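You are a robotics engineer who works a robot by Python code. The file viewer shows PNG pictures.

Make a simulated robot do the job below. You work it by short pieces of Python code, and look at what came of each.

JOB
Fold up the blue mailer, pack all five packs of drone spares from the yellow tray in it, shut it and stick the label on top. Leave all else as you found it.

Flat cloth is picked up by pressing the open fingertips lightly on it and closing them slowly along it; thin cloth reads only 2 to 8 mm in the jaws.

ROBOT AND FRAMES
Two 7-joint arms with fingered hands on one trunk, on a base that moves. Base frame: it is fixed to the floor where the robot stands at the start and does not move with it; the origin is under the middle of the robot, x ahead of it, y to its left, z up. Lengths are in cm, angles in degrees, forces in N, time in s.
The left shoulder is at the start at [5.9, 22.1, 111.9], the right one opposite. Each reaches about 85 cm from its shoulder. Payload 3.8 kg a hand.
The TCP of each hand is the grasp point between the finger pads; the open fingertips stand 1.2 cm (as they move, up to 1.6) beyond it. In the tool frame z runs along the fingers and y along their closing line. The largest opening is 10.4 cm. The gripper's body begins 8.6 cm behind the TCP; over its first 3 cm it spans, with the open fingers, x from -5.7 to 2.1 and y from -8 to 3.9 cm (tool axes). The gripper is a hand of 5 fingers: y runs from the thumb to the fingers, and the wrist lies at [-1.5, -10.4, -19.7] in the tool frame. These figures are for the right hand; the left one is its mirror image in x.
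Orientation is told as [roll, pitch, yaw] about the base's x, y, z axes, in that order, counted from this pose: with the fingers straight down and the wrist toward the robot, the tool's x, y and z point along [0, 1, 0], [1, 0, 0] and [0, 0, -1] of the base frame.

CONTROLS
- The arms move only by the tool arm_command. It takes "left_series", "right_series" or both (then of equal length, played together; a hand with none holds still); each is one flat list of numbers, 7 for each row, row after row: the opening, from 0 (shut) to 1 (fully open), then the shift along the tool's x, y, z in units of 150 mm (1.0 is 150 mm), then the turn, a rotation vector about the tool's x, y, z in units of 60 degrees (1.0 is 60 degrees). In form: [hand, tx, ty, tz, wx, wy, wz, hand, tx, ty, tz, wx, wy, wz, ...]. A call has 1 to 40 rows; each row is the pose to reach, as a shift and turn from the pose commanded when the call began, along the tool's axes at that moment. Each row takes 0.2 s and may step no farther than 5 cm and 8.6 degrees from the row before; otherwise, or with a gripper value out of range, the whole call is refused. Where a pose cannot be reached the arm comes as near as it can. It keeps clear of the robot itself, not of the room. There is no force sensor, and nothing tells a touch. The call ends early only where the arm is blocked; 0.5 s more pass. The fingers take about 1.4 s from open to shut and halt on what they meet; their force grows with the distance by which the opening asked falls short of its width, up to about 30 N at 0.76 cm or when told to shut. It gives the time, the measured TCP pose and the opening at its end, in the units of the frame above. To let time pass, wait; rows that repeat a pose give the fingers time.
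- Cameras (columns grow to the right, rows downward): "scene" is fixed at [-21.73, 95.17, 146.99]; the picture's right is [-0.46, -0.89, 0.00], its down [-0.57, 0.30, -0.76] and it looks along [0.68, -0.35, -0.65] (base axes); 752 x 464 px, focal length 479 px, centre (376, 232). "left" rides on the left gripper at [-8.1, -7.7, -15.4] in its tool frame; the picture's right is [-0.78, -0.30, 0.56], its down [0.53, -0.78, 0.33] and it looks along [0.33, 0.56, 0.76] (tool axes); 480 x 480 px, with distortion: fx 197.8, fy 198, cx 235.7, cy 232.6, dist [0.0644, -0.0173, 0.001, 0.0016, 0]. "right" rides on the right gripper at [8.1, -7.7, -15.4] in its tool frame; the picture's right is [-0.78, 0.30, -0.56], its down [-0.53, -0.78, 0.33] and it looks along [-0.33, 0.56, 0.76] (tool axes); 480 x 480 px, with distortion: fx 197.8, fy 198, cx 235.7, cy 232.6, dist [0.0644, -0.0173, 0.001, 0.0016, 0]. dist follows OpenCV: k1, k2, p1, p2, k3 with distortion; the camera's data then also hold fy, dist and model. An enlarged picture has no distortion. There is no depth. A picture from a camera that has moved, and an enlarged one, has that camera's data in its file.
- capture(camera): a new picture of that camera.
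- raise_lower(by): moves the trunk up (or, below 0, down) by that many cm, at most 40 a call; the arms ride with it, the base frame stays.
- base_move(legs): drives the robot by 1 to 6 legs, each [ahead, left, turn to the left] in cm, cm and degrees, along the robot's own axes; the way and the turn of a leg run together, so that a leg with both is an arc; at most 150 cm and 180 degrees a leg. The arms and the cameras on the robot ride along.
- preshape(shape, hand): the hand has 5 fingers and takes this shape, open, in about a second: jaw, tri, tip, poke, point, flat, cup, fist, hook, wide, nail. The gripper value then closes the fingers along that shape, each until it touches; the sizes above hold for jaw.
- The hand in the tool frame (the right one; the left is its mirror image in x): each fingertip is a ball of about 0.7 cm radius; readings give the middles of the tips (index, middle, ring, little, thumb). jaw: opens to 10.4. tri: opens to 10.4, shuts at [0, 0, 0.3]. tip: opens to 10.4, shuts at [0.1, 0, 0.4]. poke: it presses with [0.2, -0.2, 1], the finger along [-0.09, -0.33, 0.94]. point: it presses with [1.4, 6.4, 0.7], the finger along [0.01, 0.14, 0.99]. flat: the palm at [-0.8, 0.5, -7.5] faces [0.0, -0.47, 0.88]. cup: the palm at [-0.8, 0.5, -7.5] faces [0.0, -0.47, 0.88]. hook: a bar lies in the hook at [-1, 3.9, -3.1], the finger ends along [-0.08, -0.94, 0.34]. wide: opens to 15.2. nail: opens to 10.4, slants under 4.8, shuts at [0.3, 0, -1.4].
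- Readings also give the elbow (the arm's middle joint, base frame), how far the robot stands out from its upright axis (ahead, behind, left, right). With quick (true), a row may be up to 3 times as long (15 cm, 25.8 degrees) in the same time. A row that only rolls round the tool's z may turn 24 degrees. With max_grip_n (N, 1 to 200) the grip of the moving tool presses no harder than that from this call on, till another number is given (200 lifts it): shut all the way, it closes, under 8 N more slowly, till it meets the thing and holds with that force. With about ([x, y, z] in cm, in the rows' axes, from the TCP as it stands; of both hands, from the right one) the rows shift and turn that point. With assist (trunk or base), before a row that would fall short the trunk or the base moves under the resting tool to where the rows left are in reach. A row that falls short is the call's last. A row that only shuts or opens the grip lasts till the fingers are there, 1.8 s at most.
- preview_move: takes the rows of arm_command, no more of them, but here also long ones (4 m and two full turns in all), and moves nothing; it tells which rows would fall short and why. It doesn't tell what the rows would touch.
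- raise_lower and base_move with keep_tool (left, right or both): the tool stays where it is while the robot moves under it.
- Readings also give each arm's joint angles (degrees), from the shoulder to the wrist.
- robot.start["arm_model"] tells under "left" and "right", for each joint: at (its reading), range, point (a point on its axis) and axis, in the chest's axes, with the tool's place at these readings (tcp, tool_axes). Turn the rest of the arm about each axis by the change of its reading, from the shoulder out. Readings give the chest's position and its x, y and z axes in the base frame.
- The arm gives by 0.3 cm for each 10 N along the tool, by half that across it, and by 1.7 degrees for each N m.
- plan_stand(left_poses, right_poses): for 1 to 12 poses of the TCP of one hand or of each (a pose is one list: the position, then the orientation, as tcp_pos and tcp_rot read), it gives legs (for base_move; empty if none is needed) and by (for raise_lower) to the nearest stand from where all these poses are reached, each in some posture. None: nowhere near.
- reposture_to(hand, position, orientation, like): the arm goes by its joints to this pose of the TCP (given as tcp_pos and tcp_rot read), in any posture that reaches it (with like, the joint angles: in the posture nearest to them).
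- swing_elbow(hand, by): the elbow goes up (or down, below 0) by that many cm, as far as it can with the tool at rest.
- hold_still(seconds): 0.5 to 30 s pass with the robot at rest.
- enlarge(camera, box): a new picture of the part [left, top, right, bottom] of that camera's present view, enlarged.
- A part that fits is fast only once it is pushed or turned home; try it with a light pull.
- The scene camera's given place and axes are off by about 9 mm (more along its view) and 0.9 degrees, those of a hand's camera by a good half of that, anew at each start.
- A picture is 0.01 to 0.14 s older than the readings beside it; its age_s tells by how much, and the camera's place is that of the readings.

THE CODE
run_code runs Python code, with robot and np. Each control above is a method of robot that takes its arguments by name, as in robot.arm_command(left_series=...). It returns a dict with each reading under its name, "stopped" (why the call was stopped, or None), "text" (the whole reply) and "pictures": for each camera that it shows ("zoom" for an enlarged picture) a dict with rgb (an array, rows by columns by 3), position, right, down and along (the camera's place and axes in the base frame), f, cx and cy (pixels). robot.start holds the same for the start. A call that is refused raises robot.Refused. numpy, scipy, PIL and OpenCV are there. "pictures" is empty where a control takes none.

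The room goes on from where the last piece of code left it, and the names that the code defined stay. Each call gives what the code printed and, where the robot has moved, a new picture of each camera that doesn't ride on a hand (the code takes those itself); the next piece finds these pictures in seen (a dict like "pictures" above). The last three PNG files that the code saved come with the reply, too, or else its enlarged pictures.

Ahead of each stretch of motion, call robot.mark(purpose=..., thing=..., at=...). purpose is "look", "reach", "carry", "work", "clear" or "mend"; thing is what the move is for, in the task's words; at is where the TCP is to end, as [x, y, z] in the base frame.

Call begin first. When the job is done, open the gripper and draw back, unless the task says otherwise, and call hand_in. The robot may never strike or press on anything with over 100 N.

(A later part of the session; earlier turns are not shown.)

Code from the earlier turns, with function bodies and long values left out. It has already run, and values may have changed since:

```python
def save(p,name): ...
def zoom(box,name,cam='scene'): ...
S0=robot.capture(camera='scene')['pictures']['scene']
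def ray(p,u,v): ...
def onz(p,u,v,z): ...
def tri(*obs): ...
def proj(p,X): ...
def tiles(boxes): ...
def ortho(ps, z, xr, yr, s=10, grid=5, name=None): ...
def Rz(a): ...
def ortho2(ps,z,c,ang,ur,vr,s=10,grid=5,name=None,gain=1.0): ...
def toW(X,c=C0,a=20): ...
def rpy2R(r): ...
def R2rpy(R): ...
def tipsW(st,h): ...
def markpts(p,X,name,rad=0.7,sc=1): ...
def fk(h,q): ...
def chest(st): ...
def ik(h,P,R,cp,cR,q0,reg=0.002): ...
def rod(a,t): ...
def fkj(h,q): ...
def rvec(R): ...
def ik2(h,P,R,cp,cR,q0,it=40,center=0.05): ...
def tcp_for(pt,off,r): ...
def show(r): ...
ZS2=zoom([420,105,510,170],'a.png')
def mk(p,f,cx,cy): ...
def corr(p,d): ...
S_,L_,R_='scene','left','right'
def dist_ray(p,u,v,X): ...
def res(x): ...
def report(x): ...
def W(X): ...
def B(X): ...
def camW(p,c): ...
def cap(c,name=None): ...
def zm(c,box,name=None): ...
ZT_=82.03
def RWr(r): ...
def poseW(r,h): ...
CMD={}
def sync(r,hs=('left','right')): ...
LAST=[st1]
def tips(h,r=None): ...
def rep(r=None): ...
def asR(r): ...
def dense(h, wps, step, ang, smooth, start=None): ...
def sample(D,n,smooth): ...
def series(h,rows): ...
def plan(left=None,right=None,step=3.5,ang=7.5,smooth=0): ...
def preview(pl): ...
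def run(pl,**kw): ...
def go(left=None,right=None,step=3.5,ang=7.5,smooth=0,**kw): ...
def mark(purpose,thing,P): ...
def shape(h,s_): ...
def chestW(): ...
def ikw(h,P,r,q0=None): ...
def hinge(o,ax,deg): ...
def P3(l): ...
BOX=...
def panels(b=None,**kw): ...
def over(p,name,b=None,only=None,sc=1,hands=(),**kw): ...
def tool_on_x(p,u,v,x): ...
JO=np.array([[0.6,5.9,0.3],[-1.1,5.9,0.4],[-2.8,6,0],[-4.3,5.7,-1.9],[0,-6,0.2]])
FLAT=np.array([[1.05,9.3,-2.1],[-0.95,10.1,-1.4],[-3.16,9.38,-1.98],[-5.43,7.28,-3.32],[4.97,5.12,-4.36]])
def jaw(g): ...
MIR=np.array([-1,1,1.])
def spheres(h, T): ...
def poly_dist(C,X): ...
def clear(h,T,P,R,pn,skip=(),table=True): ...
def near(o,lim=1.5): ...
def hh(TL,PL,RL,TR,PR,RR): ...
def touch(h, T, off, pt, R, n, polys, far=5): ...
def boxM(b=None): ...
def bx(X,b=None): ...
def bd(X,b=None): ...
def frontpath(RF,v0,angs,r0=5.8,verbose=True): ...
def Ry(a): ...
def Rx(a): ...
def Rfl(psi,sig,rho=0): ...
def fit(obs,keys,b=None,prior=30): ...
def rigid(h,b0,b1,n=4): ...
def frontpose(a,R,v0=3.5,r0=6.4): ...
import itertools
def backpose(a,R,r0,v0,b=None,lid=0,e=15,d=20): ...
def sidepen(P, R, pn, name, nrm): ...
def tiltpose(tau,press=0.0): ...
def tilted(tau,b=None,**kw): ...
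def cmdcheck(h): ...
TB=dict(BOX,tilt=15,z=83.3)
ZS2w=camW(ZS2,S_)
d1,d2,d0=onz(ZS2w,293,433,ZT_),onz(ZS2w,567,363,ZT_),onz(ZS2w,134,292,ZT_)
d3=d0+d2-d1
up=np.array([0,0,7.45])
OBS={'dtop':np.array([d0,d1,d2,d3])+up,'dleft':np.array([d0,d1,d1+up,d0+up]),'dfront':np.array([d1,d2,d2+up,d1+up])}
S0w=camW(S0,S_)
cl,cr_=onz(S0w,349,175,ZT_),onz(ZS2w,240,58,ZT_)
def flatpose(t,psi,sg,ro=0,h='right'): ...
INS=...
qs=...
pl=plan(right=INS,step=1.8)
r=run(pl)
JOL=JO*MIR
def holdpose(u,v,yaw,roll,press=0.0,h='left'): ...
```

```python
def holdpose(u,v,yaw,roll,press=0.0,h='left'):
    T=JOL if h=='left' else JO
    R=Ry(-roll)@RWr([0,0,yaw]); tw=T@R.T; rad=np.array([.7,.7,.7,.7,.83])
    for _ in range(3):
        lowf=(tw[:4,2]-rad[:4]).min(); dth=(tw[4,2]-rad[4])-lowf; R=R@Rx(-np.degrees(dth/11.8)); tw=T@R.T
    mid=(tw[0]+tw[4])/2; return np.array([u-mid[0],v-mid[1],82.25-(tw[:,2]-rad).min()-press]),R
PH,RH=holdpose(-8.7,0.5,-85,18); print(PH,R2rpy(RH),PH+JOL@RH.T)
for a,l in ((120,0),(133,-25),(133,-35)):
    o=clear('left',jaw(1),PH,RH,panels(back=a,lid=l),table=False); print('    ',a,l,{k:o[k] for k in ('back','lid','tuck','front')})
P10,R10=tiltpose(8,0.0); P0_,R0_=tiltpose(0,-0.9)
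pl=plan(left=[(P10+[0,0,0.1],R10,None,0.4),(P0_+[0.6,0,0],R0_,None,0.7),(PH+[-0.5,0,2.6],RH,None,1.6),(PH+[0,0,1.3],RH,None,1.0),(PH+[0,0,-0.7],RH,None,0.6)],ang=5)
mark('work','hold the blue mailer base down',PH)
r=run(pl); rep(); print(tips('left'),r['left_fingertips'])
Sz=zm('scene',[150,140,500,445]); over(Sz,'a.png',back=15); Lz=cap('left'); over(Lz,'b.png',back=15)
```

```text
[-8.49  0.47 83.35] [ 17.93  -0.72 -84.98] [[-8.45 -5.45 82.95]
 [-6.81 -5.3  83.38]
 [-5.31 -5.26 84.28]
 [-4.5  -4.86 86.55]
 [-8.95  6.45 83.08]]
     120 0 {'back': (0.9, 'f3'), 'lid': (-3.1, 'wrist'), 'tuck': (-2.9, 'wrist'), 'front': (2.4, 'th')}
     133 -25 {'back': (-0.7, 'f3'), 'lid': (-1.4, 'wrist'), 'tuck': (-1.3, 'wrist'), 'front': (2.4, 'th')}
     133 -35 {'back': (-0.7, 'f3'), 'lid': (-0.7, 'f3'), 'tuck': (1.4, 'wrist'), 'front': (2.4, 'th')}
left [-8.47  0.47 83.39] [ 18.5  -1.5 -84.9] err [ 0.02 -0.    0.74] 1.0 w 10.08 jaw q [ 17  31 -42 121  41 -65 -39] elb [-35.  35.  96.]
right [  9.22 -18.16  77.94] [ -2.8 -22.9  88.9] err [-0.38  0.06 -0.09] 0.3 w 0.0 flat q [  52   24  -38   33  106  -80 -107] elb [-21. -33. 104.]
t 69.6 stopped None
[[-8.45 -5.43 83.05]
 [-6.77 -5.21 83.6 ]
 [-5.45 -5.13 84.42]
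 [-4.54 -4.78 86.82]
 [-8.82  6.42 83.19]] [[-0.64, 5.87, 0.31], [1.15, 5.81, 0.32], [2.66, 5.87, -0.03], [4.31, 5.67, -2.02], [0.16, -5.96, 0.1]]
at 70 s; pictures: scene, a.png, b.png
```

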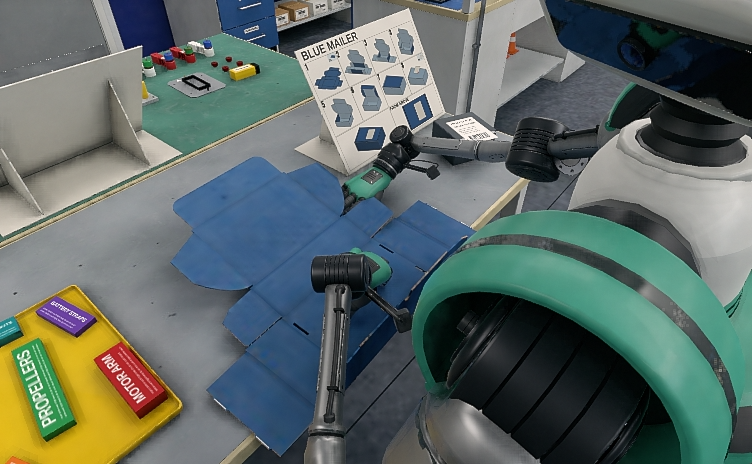

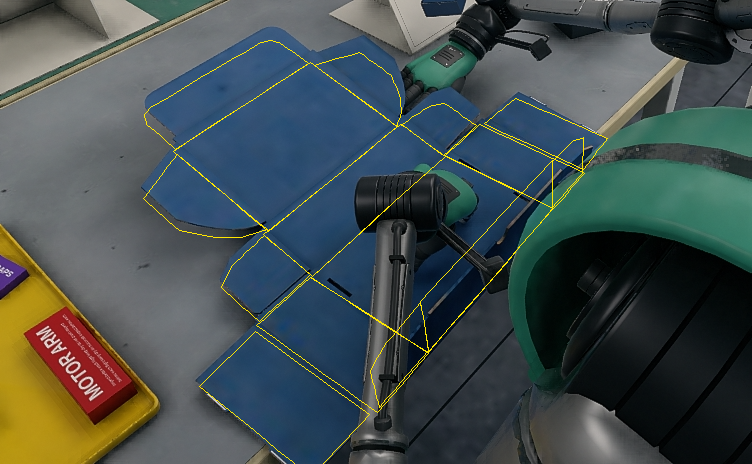

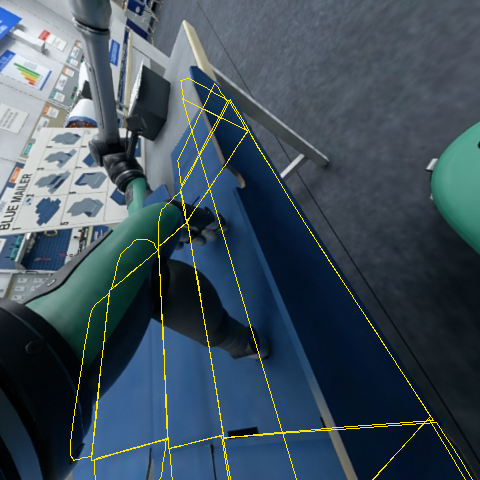

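```python
save(Sz,'a.png'); Lz2=zm('left',[150,40,330,220],'b.png'); Rz_=cap('right','c.png')
```

```text
at 71 s; pictures: a.png, b.png, c.png
```

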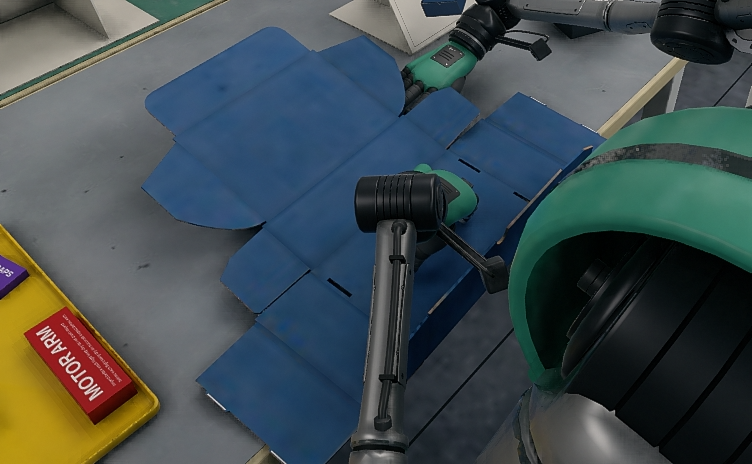

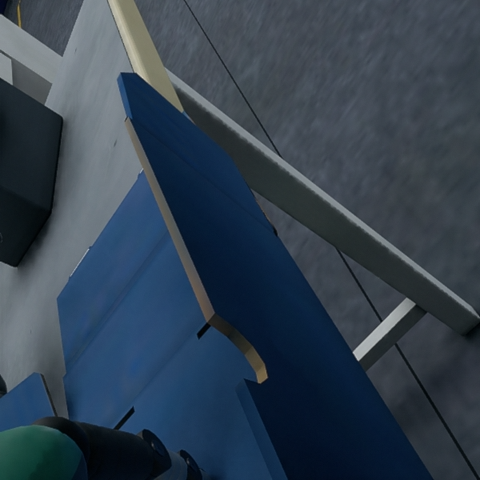

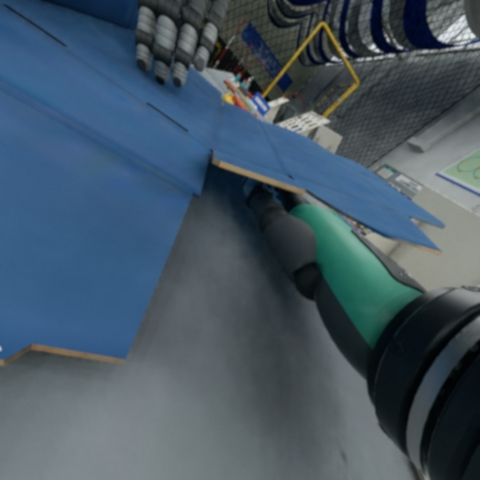

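```python
obs=[(Sz,'iR',2,519,92),(Sz,'iL',2,195,379),(Sz,'dL',4,140,188),(Sz,'eBL',2,220,277),(Rz_,'iR',2,127,352),(Rz_,'sR',2,201,191),(Sz,'lid',2,175,141),(Sz,'lid',3,264,225),(Sz,'lid',1,311,51),(Lz2,'eFR',3,123,74),(Lz2,'iR',2,58,298),(Lz2,'front',1,128,120),(Sz,'eFR',2,592,147),(Sz,'base',2,311,270)]
TB=dict(BOX,tilt=5,z=82.6,back=15); TB.update(fit(obs,['u','v','z','yaw','tilt','back','lid','front','roll'],TB)); over(Sz,'a.png',TB); over(Lz2,'b.png',TB)
print(panels(TB)['base'])
```

```text
{'u': -8.18, 'v': -1.14, 'z': 82.76, 'yaw': 2.98, 'tilt': 8.44, 'back': 5.07, 'lid': 2.51, 'front': 93.06, 'roll': -0.38} res [0.21 0.03 0.06 0.34 0.19 0.14 0.41 0.34 0.17 0.2  0.16 0.08 0.14 0.14]
[[-15.68 -14.2   81.63]
 [  0.61 -13.35  84.05]
 [ -0.68  11.92  83.89]
 [-16.97  11.07  81.47]]
at 71 s; pictures: a.png, b.png
```

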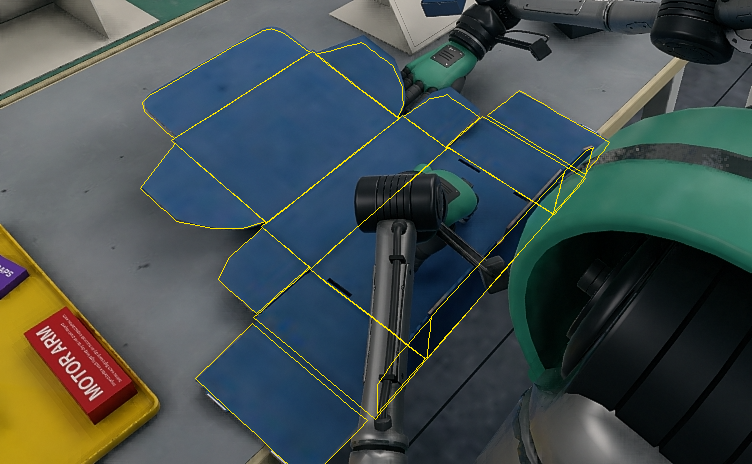

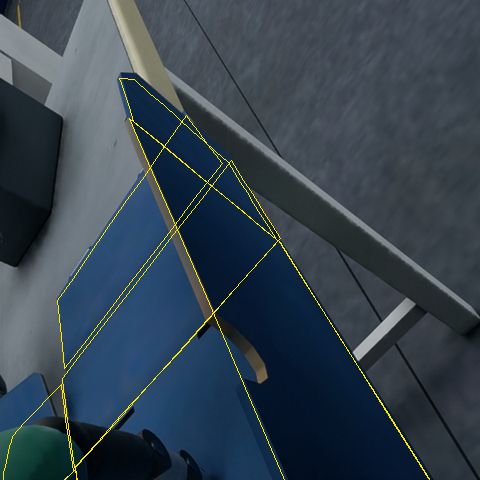

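```python
PH2,RH2=holdpose(-4.3,0.0,-85,12)
for a in (90,100): o=clear('left',jaw(1),PH2,RH2,panels(back=a,lid=8),table=False); print(a,{k:o[k] for k in ('back','lid','tuck')})
mark('mend','hold the blue mailer base down',PH2)
r=go(left=[(PH+[0.2,0,1.8],RH,None,1.0),(PH2+[-0.3,0,3.0],RH2,None,1.8),(PH2+[0,0,1.2],RH2,None,0.9),(PH2+[0,0,-0.9],RH2,None,0.6)],ang=5); rep(); print(tips('left'),tips('right'))
Sz=zm('scene',[150,120,500,445]); over(Sz,'a.png',back=25); Rz_=cap('right'); over(Rz_,'b.png',back=25)
```

```text
90 {'back': (-0.4, 'f3'), 'lid': (0.1, 'f3'), 'tuck': (1.0, 'wrist')}
100 {'back': (-0.9, 'f3'), 'lid': (-3.3, 'wrist'), 'tuck': (-2.3, 'wrist')}
left [-4.03 -0.26 83.15] [ 12.4  -0.9 -85. ] err [ 0.02 -0.23  0.73] 0.6 w 10.12 jaw q [ 26  25 -41 108  49 -70 -43] elb [-31.  33.  96.]
right [  9.32 -18.26  77.79] [ -3.1 -22.7  89. ] err [-0.28 -0.04 -0.24] 0.3 w 9.6 flat q [  52   24  -38   34  106  -80 -107] elb [-21. -32. 104.]
t 73.3 stopped None
[[-4.08 -6.16 82.8 ]
 [-2.26 -6.11 83.11]
 [-0.94 -5.87 83.84]
 [ 0.22 -5.53 86.14]
 [-4.56  5.73 82.97]] [[  8.14 -10.44  83.42]
 [ 10.45  -9.3   83.73]
 [ 12.68 -10.42  83.48]
 [ 14.64 -13.03  83.91]
 [  5.15 -14.73  83.96]]
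at 73 s; pictures: scene, a.png, b.png
```

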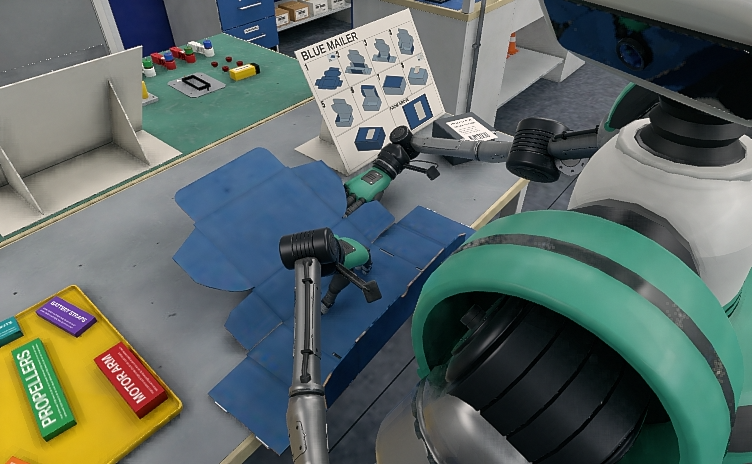

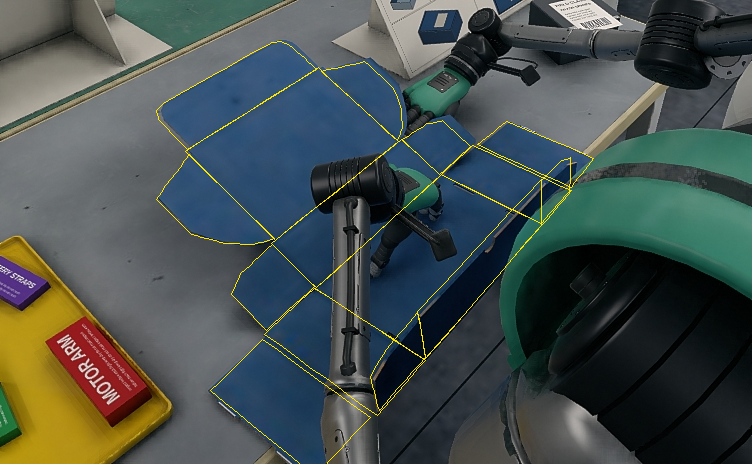

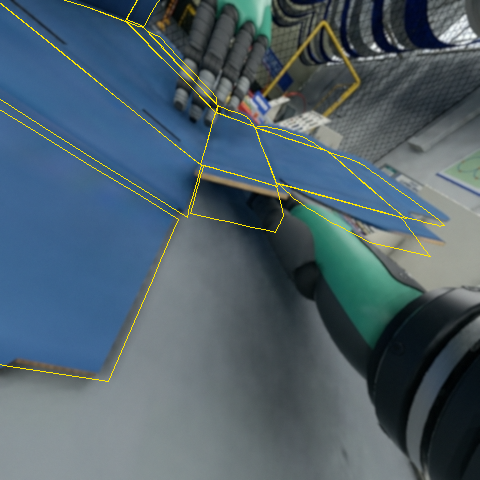

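```python
BOX.update(u=-8.05,v=-1.2,yaw=3.3,front=92)
BP={}; qs=np.array(LAST[0]['right_joint angles'])
for a,(psi,sg,ro,r0,v0) in {35:(87,20,-3,10.3,-8.8),46:(89,22,-3,10.3,-8.3),57:(91,24,0,10.2,-8),68:(93,27,4,10,-8),78:(95,30,8,9.7,-8),90:(97,36,22,8.8,-8),102:(98,42,42,7.6,-8),114:(97,48,56,6.8,-7.5),124:(94,52,58,6.5,-7.5),133:(92,54,52,6.3,-7.5),142:(90,56,45,6.3,-7.5),150:(88,56,40,6.3,-7.5)}.items():
    R=Rfl(psi,sg,ro); t=np.radians(a); nrm=bd([np.sin(t),0,-np.cos(t)]); P,pn,ct=backpose(a,R,r0,v0,e=15 if a<95 else 0,d=35); BP[a]=(P,R)
    qs,er,pts,mg=ikw('right',P,R,qs)
    print(a,P,ct,sidepen(P,R,pn,'eBR',nrm),sidepen(P,R,pn,'dR',nrm),near(clear('right',FLAT,P,R,OBS),3),round(er,1),round(mg),hh(jaw(1),PH,RH,FLAT,P,R))
pl=plan(right=[BP[a] for a in (35,46,57,68,78)],step=1.2,ang=4); preview(pl)
```

```text
35 [ 10.23 -17.72  79.96] ('f0', 9.4, -12.6) (-0.9, 'th') (0.2, 'f0') {'table': (2.3, 'f1')} 0.0 33 (12.5, 'f3', 'th')
46 [ 10.02 -17.45  81.99] ('f0', 10.1, -12.1) (-0.5, 'th') (0.1, 'f0') {} 0.0 32 (12.1, 'f3', 'th')
57 [  8.91 -17.38  84.02] ('f0', 11.3, -12.5) (0.8, 'th') (-1.0, 'th') {} 0.0 31 (11.8, 'f3', 'th')
68 [  7.04 -17.71  86.1 ] ('f0', 12.1, -12.4) (2.3, 'th') (-1.4, 'th') {} 0.0 31 (10.8, 'f3', 'f0')
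78 [  4.86 -18.03  87.68] ('f0', 12.6, -12.2) (3.5, 'th') (-1.7, 'th') {} 0.0 31 (9.6, 'f3', 'f0')
90 [  3.47 -18.15  89.3 ] ('th', 13.2, -12.0) (4.8, 'th') (0.1, 'th') {} 0.0 29 (9.8, 'f3', 'f0')
102 [ -2.26 -17.69  90.91] ('th', 14.2, -10.5) (4.2, 'f1') (0.3, 'th') {} 0.0 31 (7.1, 'f3', 'f0')
114 [ -7.24 -16.17  91.34] ('th', 14.2, -8.6) (2.4, 'f2') (0.6, 'th') {} 0.0 34 (3.9, 'f3', 'f0')
124 [ -9.   -15.53  91.15] ('f1', 6.5, -7.5) (1.9, 'f3') (2.0, 'f2') {} 0.0 37 (2.9, 'f3', 'f0')
133 [ -9.58 -15.8   90.27] ('f1', 6.3, -7.5) (2.1, 'f3') (2.4, 'f2') {} 0.0 39 (2.4, 'f3', 'f0')
142 [-10.04 -16.16  89.43] ('f1', 6.3, -7.5) (2.3, 'f3') (2.7, 'f2') {} 0.0 35 (2.0, 'f2', 'f0')
150 [-10.46 -16.42  88.47] ('f1', 6.3, -7.5) (2.3, 'f3') (2.9, 'f2') {} 0.0 33 (1.8, 'f2', 'f0')
10 rows: every row is in reach
right fingertips at the last pose, as now bent (base frame): [[44.6, 66.6, 92.0], [46.2, 68.7, 91.5], [48.6, 68.6, 91.3], [51.6, 67.2, 91.7], [44.0, 61.7, 93.8]]
at 73 s; pictures: scene
```

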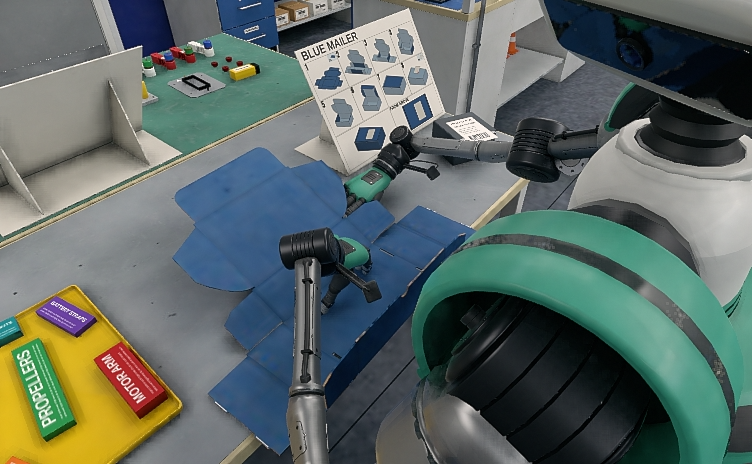

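```python
mark('work','fold the blue mailer back wall',BP[78][0])
r=run(pl); rep(); print(tips('right'),r['right_fingertips'])
Sz=zm('scene',[150,80,520,445]); over(Sz,'a.png',back=78); Rz_=cap('right'); over(Rz_,'b.png',back=78)
```

```text
left [-3.96 -0.3  83.3 ] [ 12.4  -1.5 -84.8] err [ 0.09 -0.27  0.88] 1.2 w 9.42 jaw q [ 26  25 -40 108  50 -70 -44] elb [-31.  32.  96.]
right [  4.66 -18.13  87.42] [  7.4 -11.6  89.1] err [-0.2  -0.11 -0.26] 0.5 w 9.6 flat q [ 53  39 -46  67 104 -84 -74] elb [-24. -39. 106.]
t 76.0 stopped None
[[  4.11  -9.11  92.15]
 [  6.14  -8.15  91.32]
 [  8.2   -9.35  90.67]
 [ 10.55 -11.62  91.41]
 [  1.08 -13.69  93.52]] [[1.05, 9.78, -2.71], [-1.08, 10.58, -1.96], [-3.19, 9.31, -1.83], [-5.41, 7.27, -3.31], [4.27, 5.52, -4.58]]
at 76 s; pictures: scene, a.png, b.png
```

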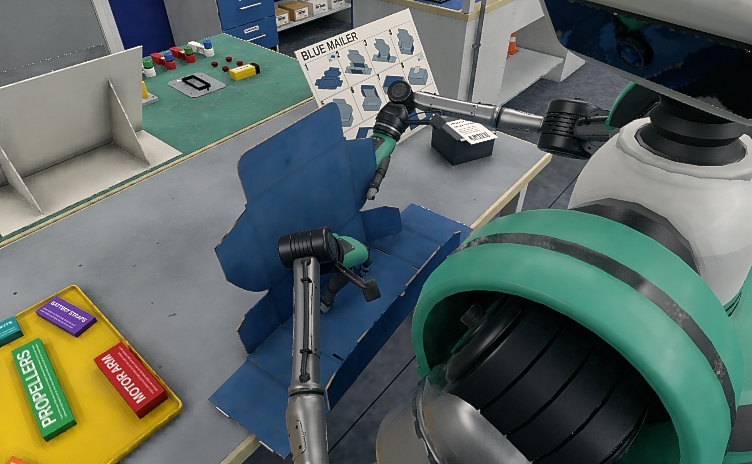

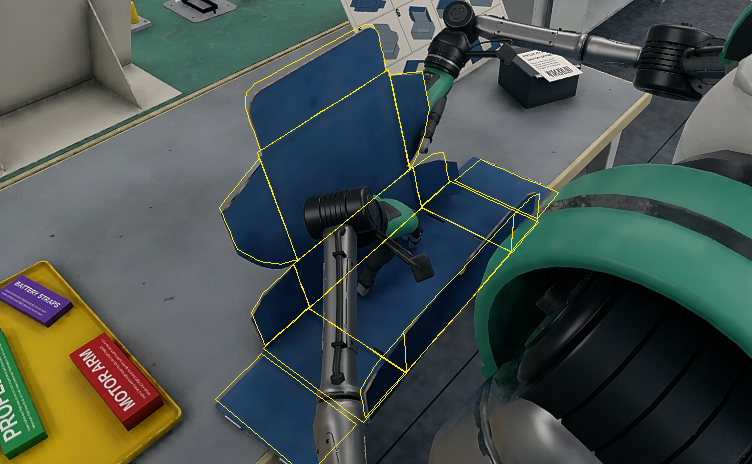

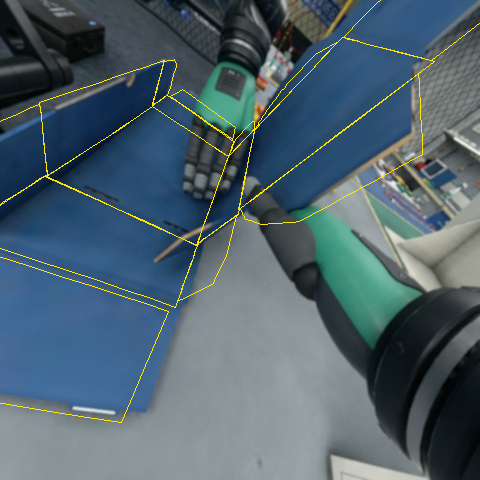

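```python
for a in (80,92,104,116):
    t=np.radians(a); nrm=bd([np.sin(t),0,-np.cos(t)]); ok=[]
    for psi,sg,ro in itertools.product((96,104,112),(25,35,45,55),(-40,-20,55,70,85,100)):
        R=Rfl(psi,sg,ro); P,pn,ct=backpose(a,R,6.6,-7.5,e=25 if a<95 else 2,d=30)
        e_,d_=sidepen(P,R,pn,'eBR',nrm),sidepen(P,R,pn,'dR',nrm); o=clear('right',FLAT,P,R,{k:pn[k] for k in ('sR','iR')}); m=min(o['table'][0],o['sR'][0],o['iR'][0])
        sc=min(e_[0],d_[0],m-0.5)
        if 5<ct[1]<8.8 and sc>-0.1:
            q,er,_,mg=ikw('right',P,R); ok.append((sc,psi,sg,ro,ct,e_,d_,m,round(er,1),round(mg)))
    ok=[x for x in ok if x[8]<0.3]; ok.sort(key=lambda x:-min(x[0],0.6)+x[1]*0.01); print(a); [print('   ',x) for x in ok[:9]]
```

```text
80
    (0.2, 112, 25, -40, ('f0', 5.7, -9.4), (0.2, 'f0'), (0.4, 'f0'), 4.6, np.float64(0.0), 22)
    (0.1, 104, 25, -40, ('f0', 7.5, -12.2), (0.1, 'f0'), (0.3, 'f0'), 4.4, np.float64(0.0), 29)
    (0.1, 104, 35, -40, ('f0', 8.2, -12.0), (0.2, 'th'), (0.1, 'f0'), 5.1, np.float64(0.0), 33)
    (0.1, 112, 35, -40, ('f0', 8.3, -12.0), (0.4, 'f0'), (0.1, 'f0'), 5.2, np.float64(0.0), 27)
92
    (0.6, 112, 25, -40, ('f0', 5.9, -9.4), (0.6, 'f0'), (0.6, 'f0'), 4.8, np.float64(0.0), 23)
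    (0.6, 112, 35, 100, ('f1', 6.6, -7.5), (0.6, 'f3'), (1.0, 'th'), 4.3, np.float64(0.0), 16)
    (0.5, 112, 45, 100, ('f1', 6.6, -7.5), (0.8, 'f3'), (0.5, 'th'), 5.2, np.float64(0.0), 20)
    (0.4, 112, 25, 100, ('f1', 6.6, -7.5), (0.4, 'f3'), (1.3, 'f1'), 3.4, np.float64(0.0), 10)
    (0.4, 112, 35, -40, ('f0', 6.2, -9.5), (0.7, 'th'), (0.4, 'f0'), 5.7, np.float64(0.0), 28)
    (0.4, 112, 45, -40, ('f0', 6.5, -9.6), (0.7, 'th'), (0.4, 'f0'), 6.0, np.float64(0.0), 32)
    (0.2, 112, 55, -40, ('f0', 6.8, -9.6), (1.2, 'th'), (0.2, 'f0'), 6.1, np.float64(0.0), 34)
    (0.1, 112, 35, -20, ('f0', 6.7, -9.3), (0.1, 'th'), (0.6, 'f0'), 6.1, np.float64(0.0), 27)
    (0.1, 112, 45, -20, ('f0', 6.9, -9.3), (0.8, 'th'), (0.1, 'th'), 6.1, np.float64(0.0), 30)
104
    (0.6, 104, 35, 85, ('f1', 6.6, -7.5), (0.6, 'f3'), (1.0, 'th'), 4.1, np.float64(0.0), 24)
    (0.8, 104, 45, 85, ('f1', 6.6, -7.5), (0.8, 'f3'), (0.9, 'th'), 5.0, np.float64(0.0), 27)
    (0.6, 104, 55, -40, ('f0', 7.0, -9.4), (1.3, 'th'), (0.6, 'th'), 6.3, np.float64(0.0), 37)
    (0.9, 104, 55, 85, ('f1', 6.6, -7.5), (1.1, 'f3'), (0.9, 'th'), 5.6, np.float64(0.0), 27)
    (0.9, 112, 25, 85, ('f1', 6.6, -7.5), (0.9, 'f3'), (1.6, 'f1'), 3.2, np.float64(0.0), 13)
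    (1.3, 112, 35, 85, ('f1', 6.6, -7.5), (1.3, 'f3'), (1.6, 'th'), 4.1, np.float64(0.0), 18)
    (1.5, 112, 45, 85, ('f1', 6.6, -7.5), (1.6, 'f3'), (1.5, 'th'), 5.1, np.float64(0.0), 21)
    (0.9, 112, 55, -40, ('f0', 6.9, -9.6), (1.3, 'th'), (0.9, 'f0'), 6.3, np.float64(0.0), 34)
    (1.4, 112, 55, 85, ('f0', 8.7, -6.6), (1.8, 'f3'), (1.4, 'th'), 5.6, np.float64(0.0), 23)
116
    (0.6, 96, 35, 70, ('f1', 6.6, -7.5), (0.6, 'f3'), (1.0, 'th'), 3.9, np.float64(0.0), 33)
    (1.0, 96, 45, 70, ('f1', 6.6, -7.5), (1.0, 'f3'), (1.3, 'th'), 4.8, np.float64(0.0), 33)
    (1.2, 96, 55, 55, ('f0', 8.7, -6.8), (2.7, 'f2'), (1.2, 'th'), 5.6, np.float64(0.0), 32)
    (1.4, 96, 55, 70, ('f1', 6.6, -7.5), (1.4, 'f3'), (1.6, 'f2'), 5.3, np.float64(0.0), 32)
    (0.8, 104, 25, 70, ('f1', 6.6, -7.5), (0.8, 'f3'), (1.4, 'th'), 3.0, np.float64(0.0), 22)
    (1.2, 104, 35, 70, ('f1', 6.6, -7.5), (1.2, 'f3'), (1.5, 'th'), 3.9, np.float64(0.0), 26)
    (0.6, 104, 45, -40, ('f0', 7.0, -9.4), (0.6, 'th'), (1.0, 'f0'), 6.1, np.float64(0.0), 38)
    (1.7, 104, 45, 70, ('f1', 6.6, -7.5), (1.7, 'f3'), (1.8, 'th'), 4.8, np.float64(0.0), 28)
    (0.6, 104, 45, 85, ('f1', 6.6, -7.5), (0.6, 'f3'), (1.4, 'f2'), 4.7, np.float64(0.0), 28)
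at 76 s; pictures: none, as the robot has not moved
```

```python
BQ={}; qs=np.array(LAST[0]['right_joint angles'])
for a,(psi,sg,ro,r0,v0) in {62:(96,27,-12,9.0,-8),75:(104,33,-28,7.8,-7.5),90:(110,40,-35,6.8,-7.5),104:(108,47,-33,6.3,-7.5),116:(104,52,-27,5.9,-7.5),128:(99,56,-17,5.5,-7.5),138:(95,58,-8,5.3,-7.5),148:(92,58,0,5.3,-7.5),156:(90,58,5,5.3,-7.5)}.items():
    R=Rfl(psi,sg,ro); t=np.radians(a); nrm=bd([np.sin(t),0,-np.cos(t)]); P,pn,ct=backpose(a,R,r0,v0,e=30 if a<95 else 2,d=30); BQ[a]=(P,R)
    qs,er,pts,mg=ikw('right',P,R,qs)
    print(a,P,ct,sidepen(P,R,pn,'eBR',nrm),sidepen(P,R,pn,'dR',nrm),near(clear('right',FLAT,P,R,OBS),3),round(er,1),round(mg),hh(jaw(1),PH,RH,FLAT,P,R))
mark('work','fold the blue mailer back wall',BP[46][0])
r=go(right=[BP[68],BP[57],(0.6*BP[46][0]+0.4*BP[57][0],BP[46][1])],step=1.8)
Sz=zm('scene',[150,80,520,445]); over(Sz,'a.png',back=50); Rz_=cap('right'); over(Rz_,'b.png',back=50)
```

```text
62 [  9.72 -17.57  84.46] ('f0', 9.9, -12.1) (-0.4, 'th') (0.1, 'f0') {} 0.0 31 (10.5, 'f3', 'f0')
75 [ 10.25 -16.49  86.47] ('f0', 9.4, -11.8) (-0.1, 'th') (0.1, 'f0') {} 0.0 30 (8.5, 'f3', 'f0')
90 [  9.23 -15.76  87.91] ('f0', 6.6, -9.5) (0.4, 'th') (0.3, 'f0') {} 0.0 31 (6.7, 'f3', 'f1')
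104 [  7.26 -16.29  88.78] ('f0', 6.6, -9.4) (0.4, 'th') (0.7, 'th') {} 0.0 35 (5.4, 'f3', 'f1')
116 [  4.83 -17.17  89.01] ('f0', 6.8, -9.2) (1.4, 'th') (0.5, 'th') {} 0.0 39 (4.4, 'f3', 'f1')
128 [  1.63 -18.07  88.8 ] ('f0', 7.0, -8.8) (2.4, 'th') (0.3, 'th') {} 0.0 40 (3.4, 'f3', 'f1')
138 [ -1.26 -18.47  88.3 ] ('f0', 7.3, -8.4) (3.2, 'f0') (0.6, 'th') {} 0.0 41 (2.8, 'f3', 'f1')
148 [ -3.89 -18.56  87.37] ('f0', 7.5, -8.0) (3.5, 'f0') (1.5, 'th') {} 0.0 39 (2.4, 'f3', 'f1')
156 [ -5.52 -18.47  86.57] ('f1', 5.3, -7.5) (3.8, 'f1') (2.5, 'th') {'table': (2.3, 'f1')} 0.0 36 (2.2, 'f2', 'f1')
at 78 s; pictures: scene, a.png, b.png
```

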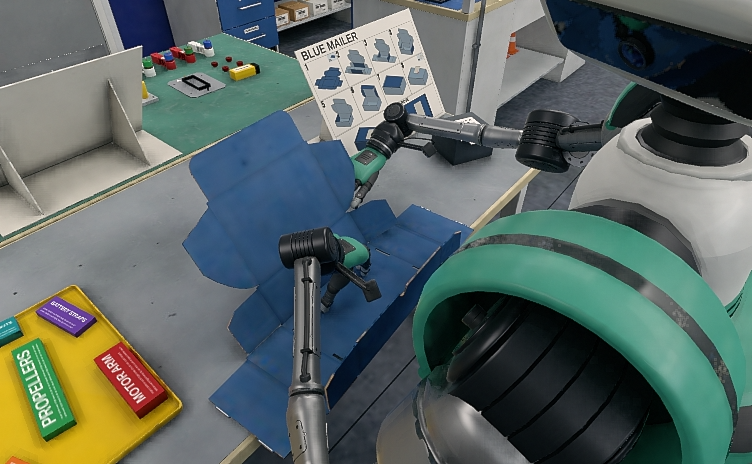

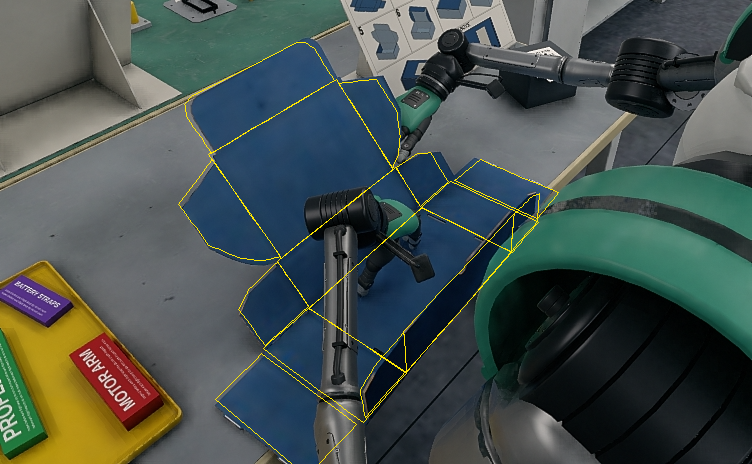

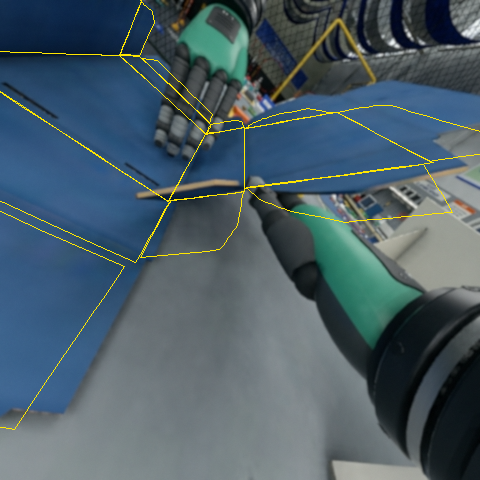

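```python
Sz=zm('scene',[320,170,480,270],'a.png'); Rz2=zm('right',[90,90,300,300],'b.png'); Lz=cap('left','c.png')
```

```text
at 80 s; pictures: a.png, b.png, c.png
```

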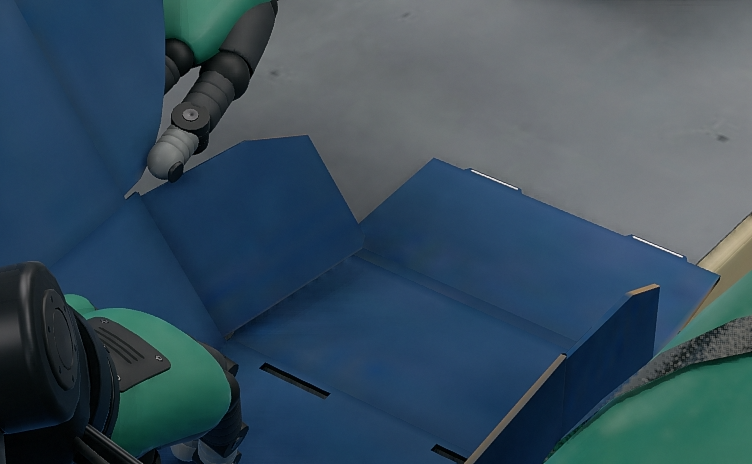

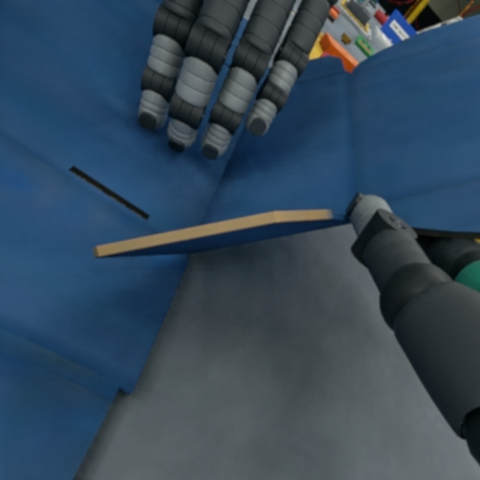

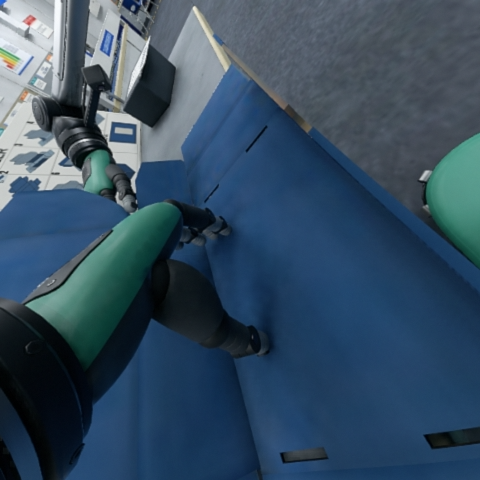

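```python
obs=[(Sz,'eBR',2,308,135),(Sz,'eBR',3,244,141),(Sz,'iR',2,434,158),(Sz,'iR',1,720,275),(Sz,'eFR',2,658,285),(Sz,'eFR',3,628,294),(Sz,'front',1,563,355),(Sz,'back',1,139,194),(Sz,'base',1,226,342),(Rz2,'eBR',2,274,213),(Rz2,'eBR',3,332,211),(Rz2,'sR',2,121,390),(Lz,'iR',2,182,148),(Lz,'eBR',2,186,161)]
TB=dict(BOX,back=51,eBR=30); TB.update(fit(obs[:-1],['u','v','yaw','back','eBR','front','sR'],TB)); over(Sz,'a.png',TB); over(Rz2,'b.png',TB)
print(tips('right'))
```

```text
{'u': -7.97, 'v': -0.87, 'yaw': 4.81, 'back': 52.68, 'eBR': 33.8, 'front': 93.1, 'sR': 0.76} res [0.07 0.02 0.12 0.1  0.12 0.02 0.08 0.19 0.06 0.14 0.22 0.23 0.21]
[[  8.23  -9.32  88.69]
 [ 10.39  -8.18  88.61]
 [ 12.61  -9.33  88.26]
 [ 14.7  -11.76  88.89]
 [  5.39 -13.55  89.48]]
at 80 s; pictures: a.png, b.png
```

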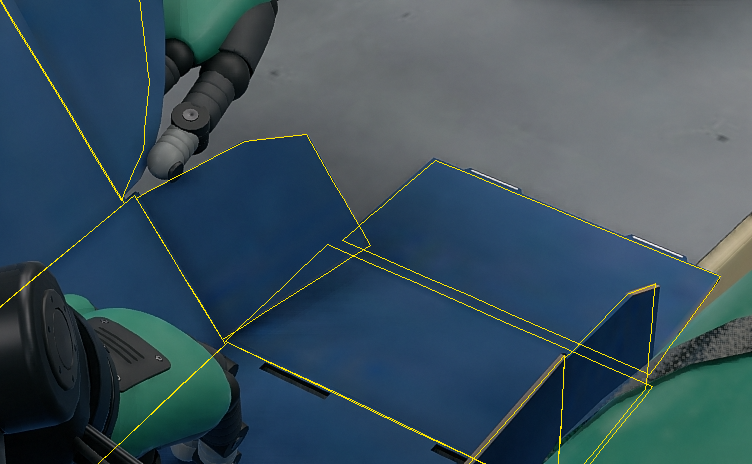

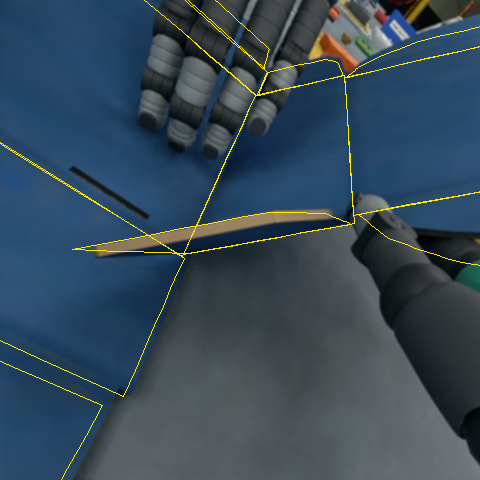

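```python
BOX.update(TB)
w=[flatpose([10.6,-13,90.3],89,24,-3),flatpose([9.6,-19.5,92.3],88,30,-3),flatpose([5,-22,94.5],86,42,-8)]
for P,R in w: print(near(clear('right',FLAT,P,R,dict(panels(back=40,dR=12),**OBS)),2.5),ikw('right',P,R)[1].round(1))
mark('mend','blue mailer back ear',w[-1][0])
r=go(right=w,step=2.5,smooth=1); rep()
Sz=zm('scene',[230,100,480,280]); over(Sz,'a.png',back=40); Rz_=cap('right'); over(Rz_,'b.png',back=40)
```

```text
{'lid': (1.1, 'f1'), 'eBR': (2.0, 'th'), 'dR': (-0.8, 'f1')} 0.0
{'dR': (1.9, 'f2')} 0.0
{} 0.0
left [-4.16 -0.17 83.32] [ 12.4  -1.2 -85.1] err [-0.11 -0.14  0.9 ] 0.9 w 9.17 jaw q [ 26  25 -40 108  49 -70 -44] elb [-31.  32.  96.]
right [  4.36 -32.07  93.05] [-5.7  0.2 91.1] err [-0.07  0.06 -0.01] 0.3 w 9.6 flat q [ 52  57 -40  78 102 -86 -82] elb [-28. -46. 110.]
t 83.3 stopped None
at 84 s; pictures: scene, a.png, b.png
```

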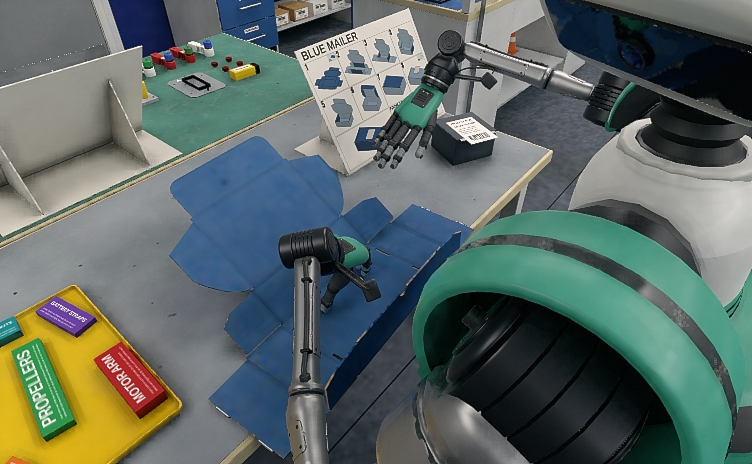

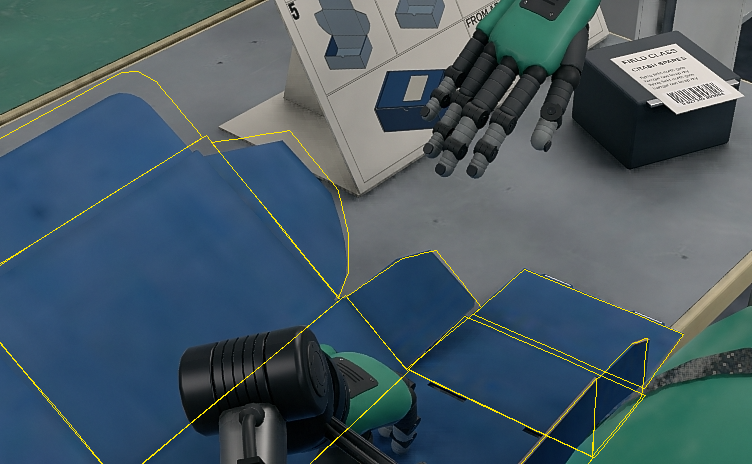

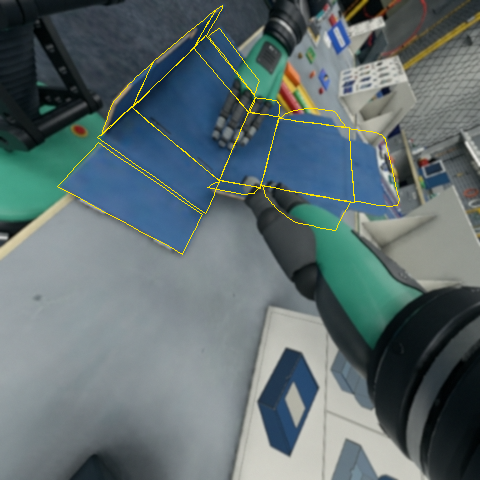

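```python
BOX.update(back=40,lid=-5,dR=8)
def frame_of(name,b=None,**kw):
    Q=panels(b,**kw)[name]; return Q
def earpt(name,w,r_,b=None,**kw):
    Q=panels(b,**kw)[name]; ew=(Q[1]-Q[0])/np.linalg.norm(Q[1]-Q[0]); er=(Q[4]-Q[0])/np.linalg.norm(Q[4]-Q[0]); n=np.cross(ew,er)
    n=n*{'eBR':1,'eBL':-1,'eFR':-1,'eFL':1}[name]   # inner face normal
    return Q[0]+ew*w+er*(r_-0.25),n
Re=Rfl(86,50,-28); w=[]
for e in (42,28,14,0,-7):
    pt,n=earpt('eBR',5.2,4.4,eBR=e); pn=panels(eBR=e); P=touch('right',FLAT,FLAT[1],pt,Re,n,[pn['eBR']]); w.append((P,Re)); print(e,n,P+Re@FLAT[1],near(clear('right',FLAT,P,Re,dict(pn,**OBS)),2),ikw('right',P,Re)[1].round(1))
mark('mend','blue mailer back ear',w[-1][0])
r=go(right=[w[0]+(None,2.5)]+w[1:],step=0.8); rep(); print(tips('right'))
Sz=zm('scene',[300,150,480,280]); over(Sz,'a.png',eBR=0); Rz_=cap('right'); over(Rz_,'b.png',eBR=0)
```

```text
42 [-0.53  0.63  0.57] [  2.19 -15.73  88.29] {'eBR': (-0.0, 'f2')} 0.0
28 [-0.6   0.42  0.68] [  2.84 -16.62  87.61] {'eBR': (-0.0, 'f2')} 0.0
14 [-0.64  0.19  0.74] [  3.63 -17.26  86.74] {'eBR': (-0.0, 'f2')} 0.0
0 [-0.64 -0.05  0.77] [  4.45 -17.59  85.79] {'eBR': (-0.0, 'f2')} 0.0
-7 [-0.63 -0.17  0.76] [  4.87 -17.64  85.3 ] {'eBR': (-0.0, 'f2')} 0.0
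left [-4.16 -0.17 83.32] [ 12.4  -1.2 -85.1] err [-0.11 -0.14  0.9 ] 0.9 w 9.17 jaw q [ 26  25 -41 108  49 -70 -44] elb [-31.  32.  96.]
right [  6.86 -27.68  85.59] [-17.8  10.7 104.4] err [-0.14 -0.03 -0.03] 0.4 w 9.6 flat q [ 49  51 -46  81  89 -74 -96] elb [-28. -44. 108.]
t 86.0 stopped None
[[  2.7  -18.66  85.84]
 [  4.57 -17.09  85.81]
 [  6.72 -17.32  86.83]
 [  8.92 -18.91  88.9 ]
 [  0.21 -23.15  87.73]]
at 86 s; pictures: scene, a.png, b.png
```

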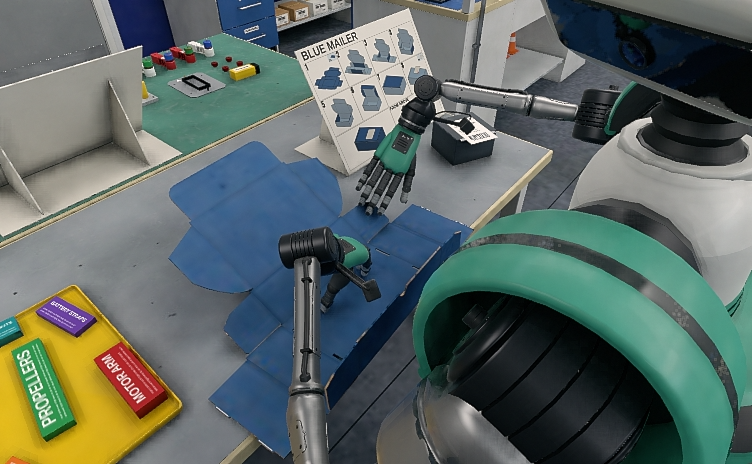

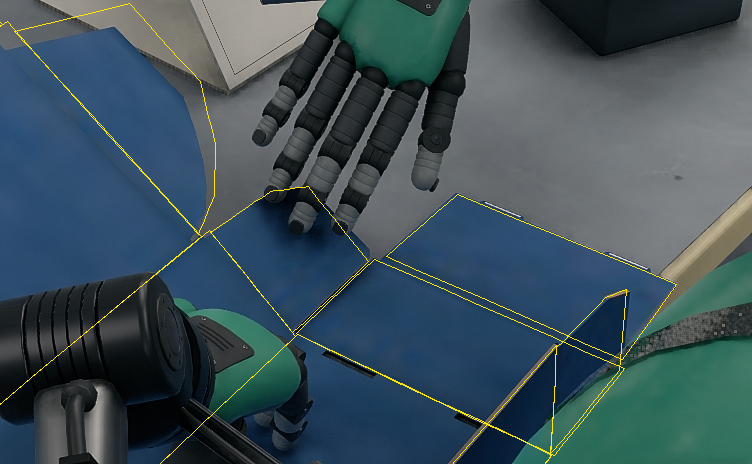

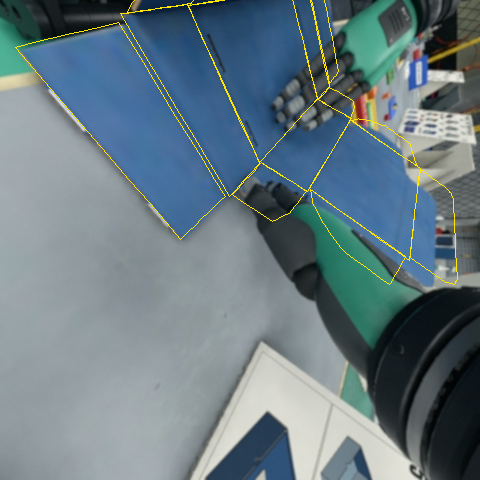

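```python
P,R,_=CMD['right']
r=go(right=[(P+[0.2,-0.2,-0.9],R,None,0.4)])
Sz0=zm('scene',[300,150,480,280]); over(Sz0,'c.png',eBR=0)
r=go(right=[(P+[-1.3,-0.5,1.8],R,None,1.2),flatpose([6,-24,90],86,42,-15)],step=2.5); rep()
Sz=zm('scene',[300,150,480,280]); over(Sz,'a.png',eBR=15); Rz_=cap('right'); over(Rz_,'b.png',eBR=15)
```

```text
left [-4.16 -0.17 83.33] [ 12.4  -1.2 -85.1] err [-0.11 -0.14  0.91] 0.9 w 9.17 jaw q [ 26  25 -41 108  49 -70 -44] elb [-31.  32.  96.]
right [  6.31 -34.05  88.6 ] [-11.    0.7  96.2] err [-0.08  0.09 -0.01] 0.4 w 9.6 flat q [ 51  53 -41  69 100 -83 -97] elb [-28. -45. 109.]
t 91.4 stopped None
at 92 s; pictures: scene, c.png, a.png, b.png
```

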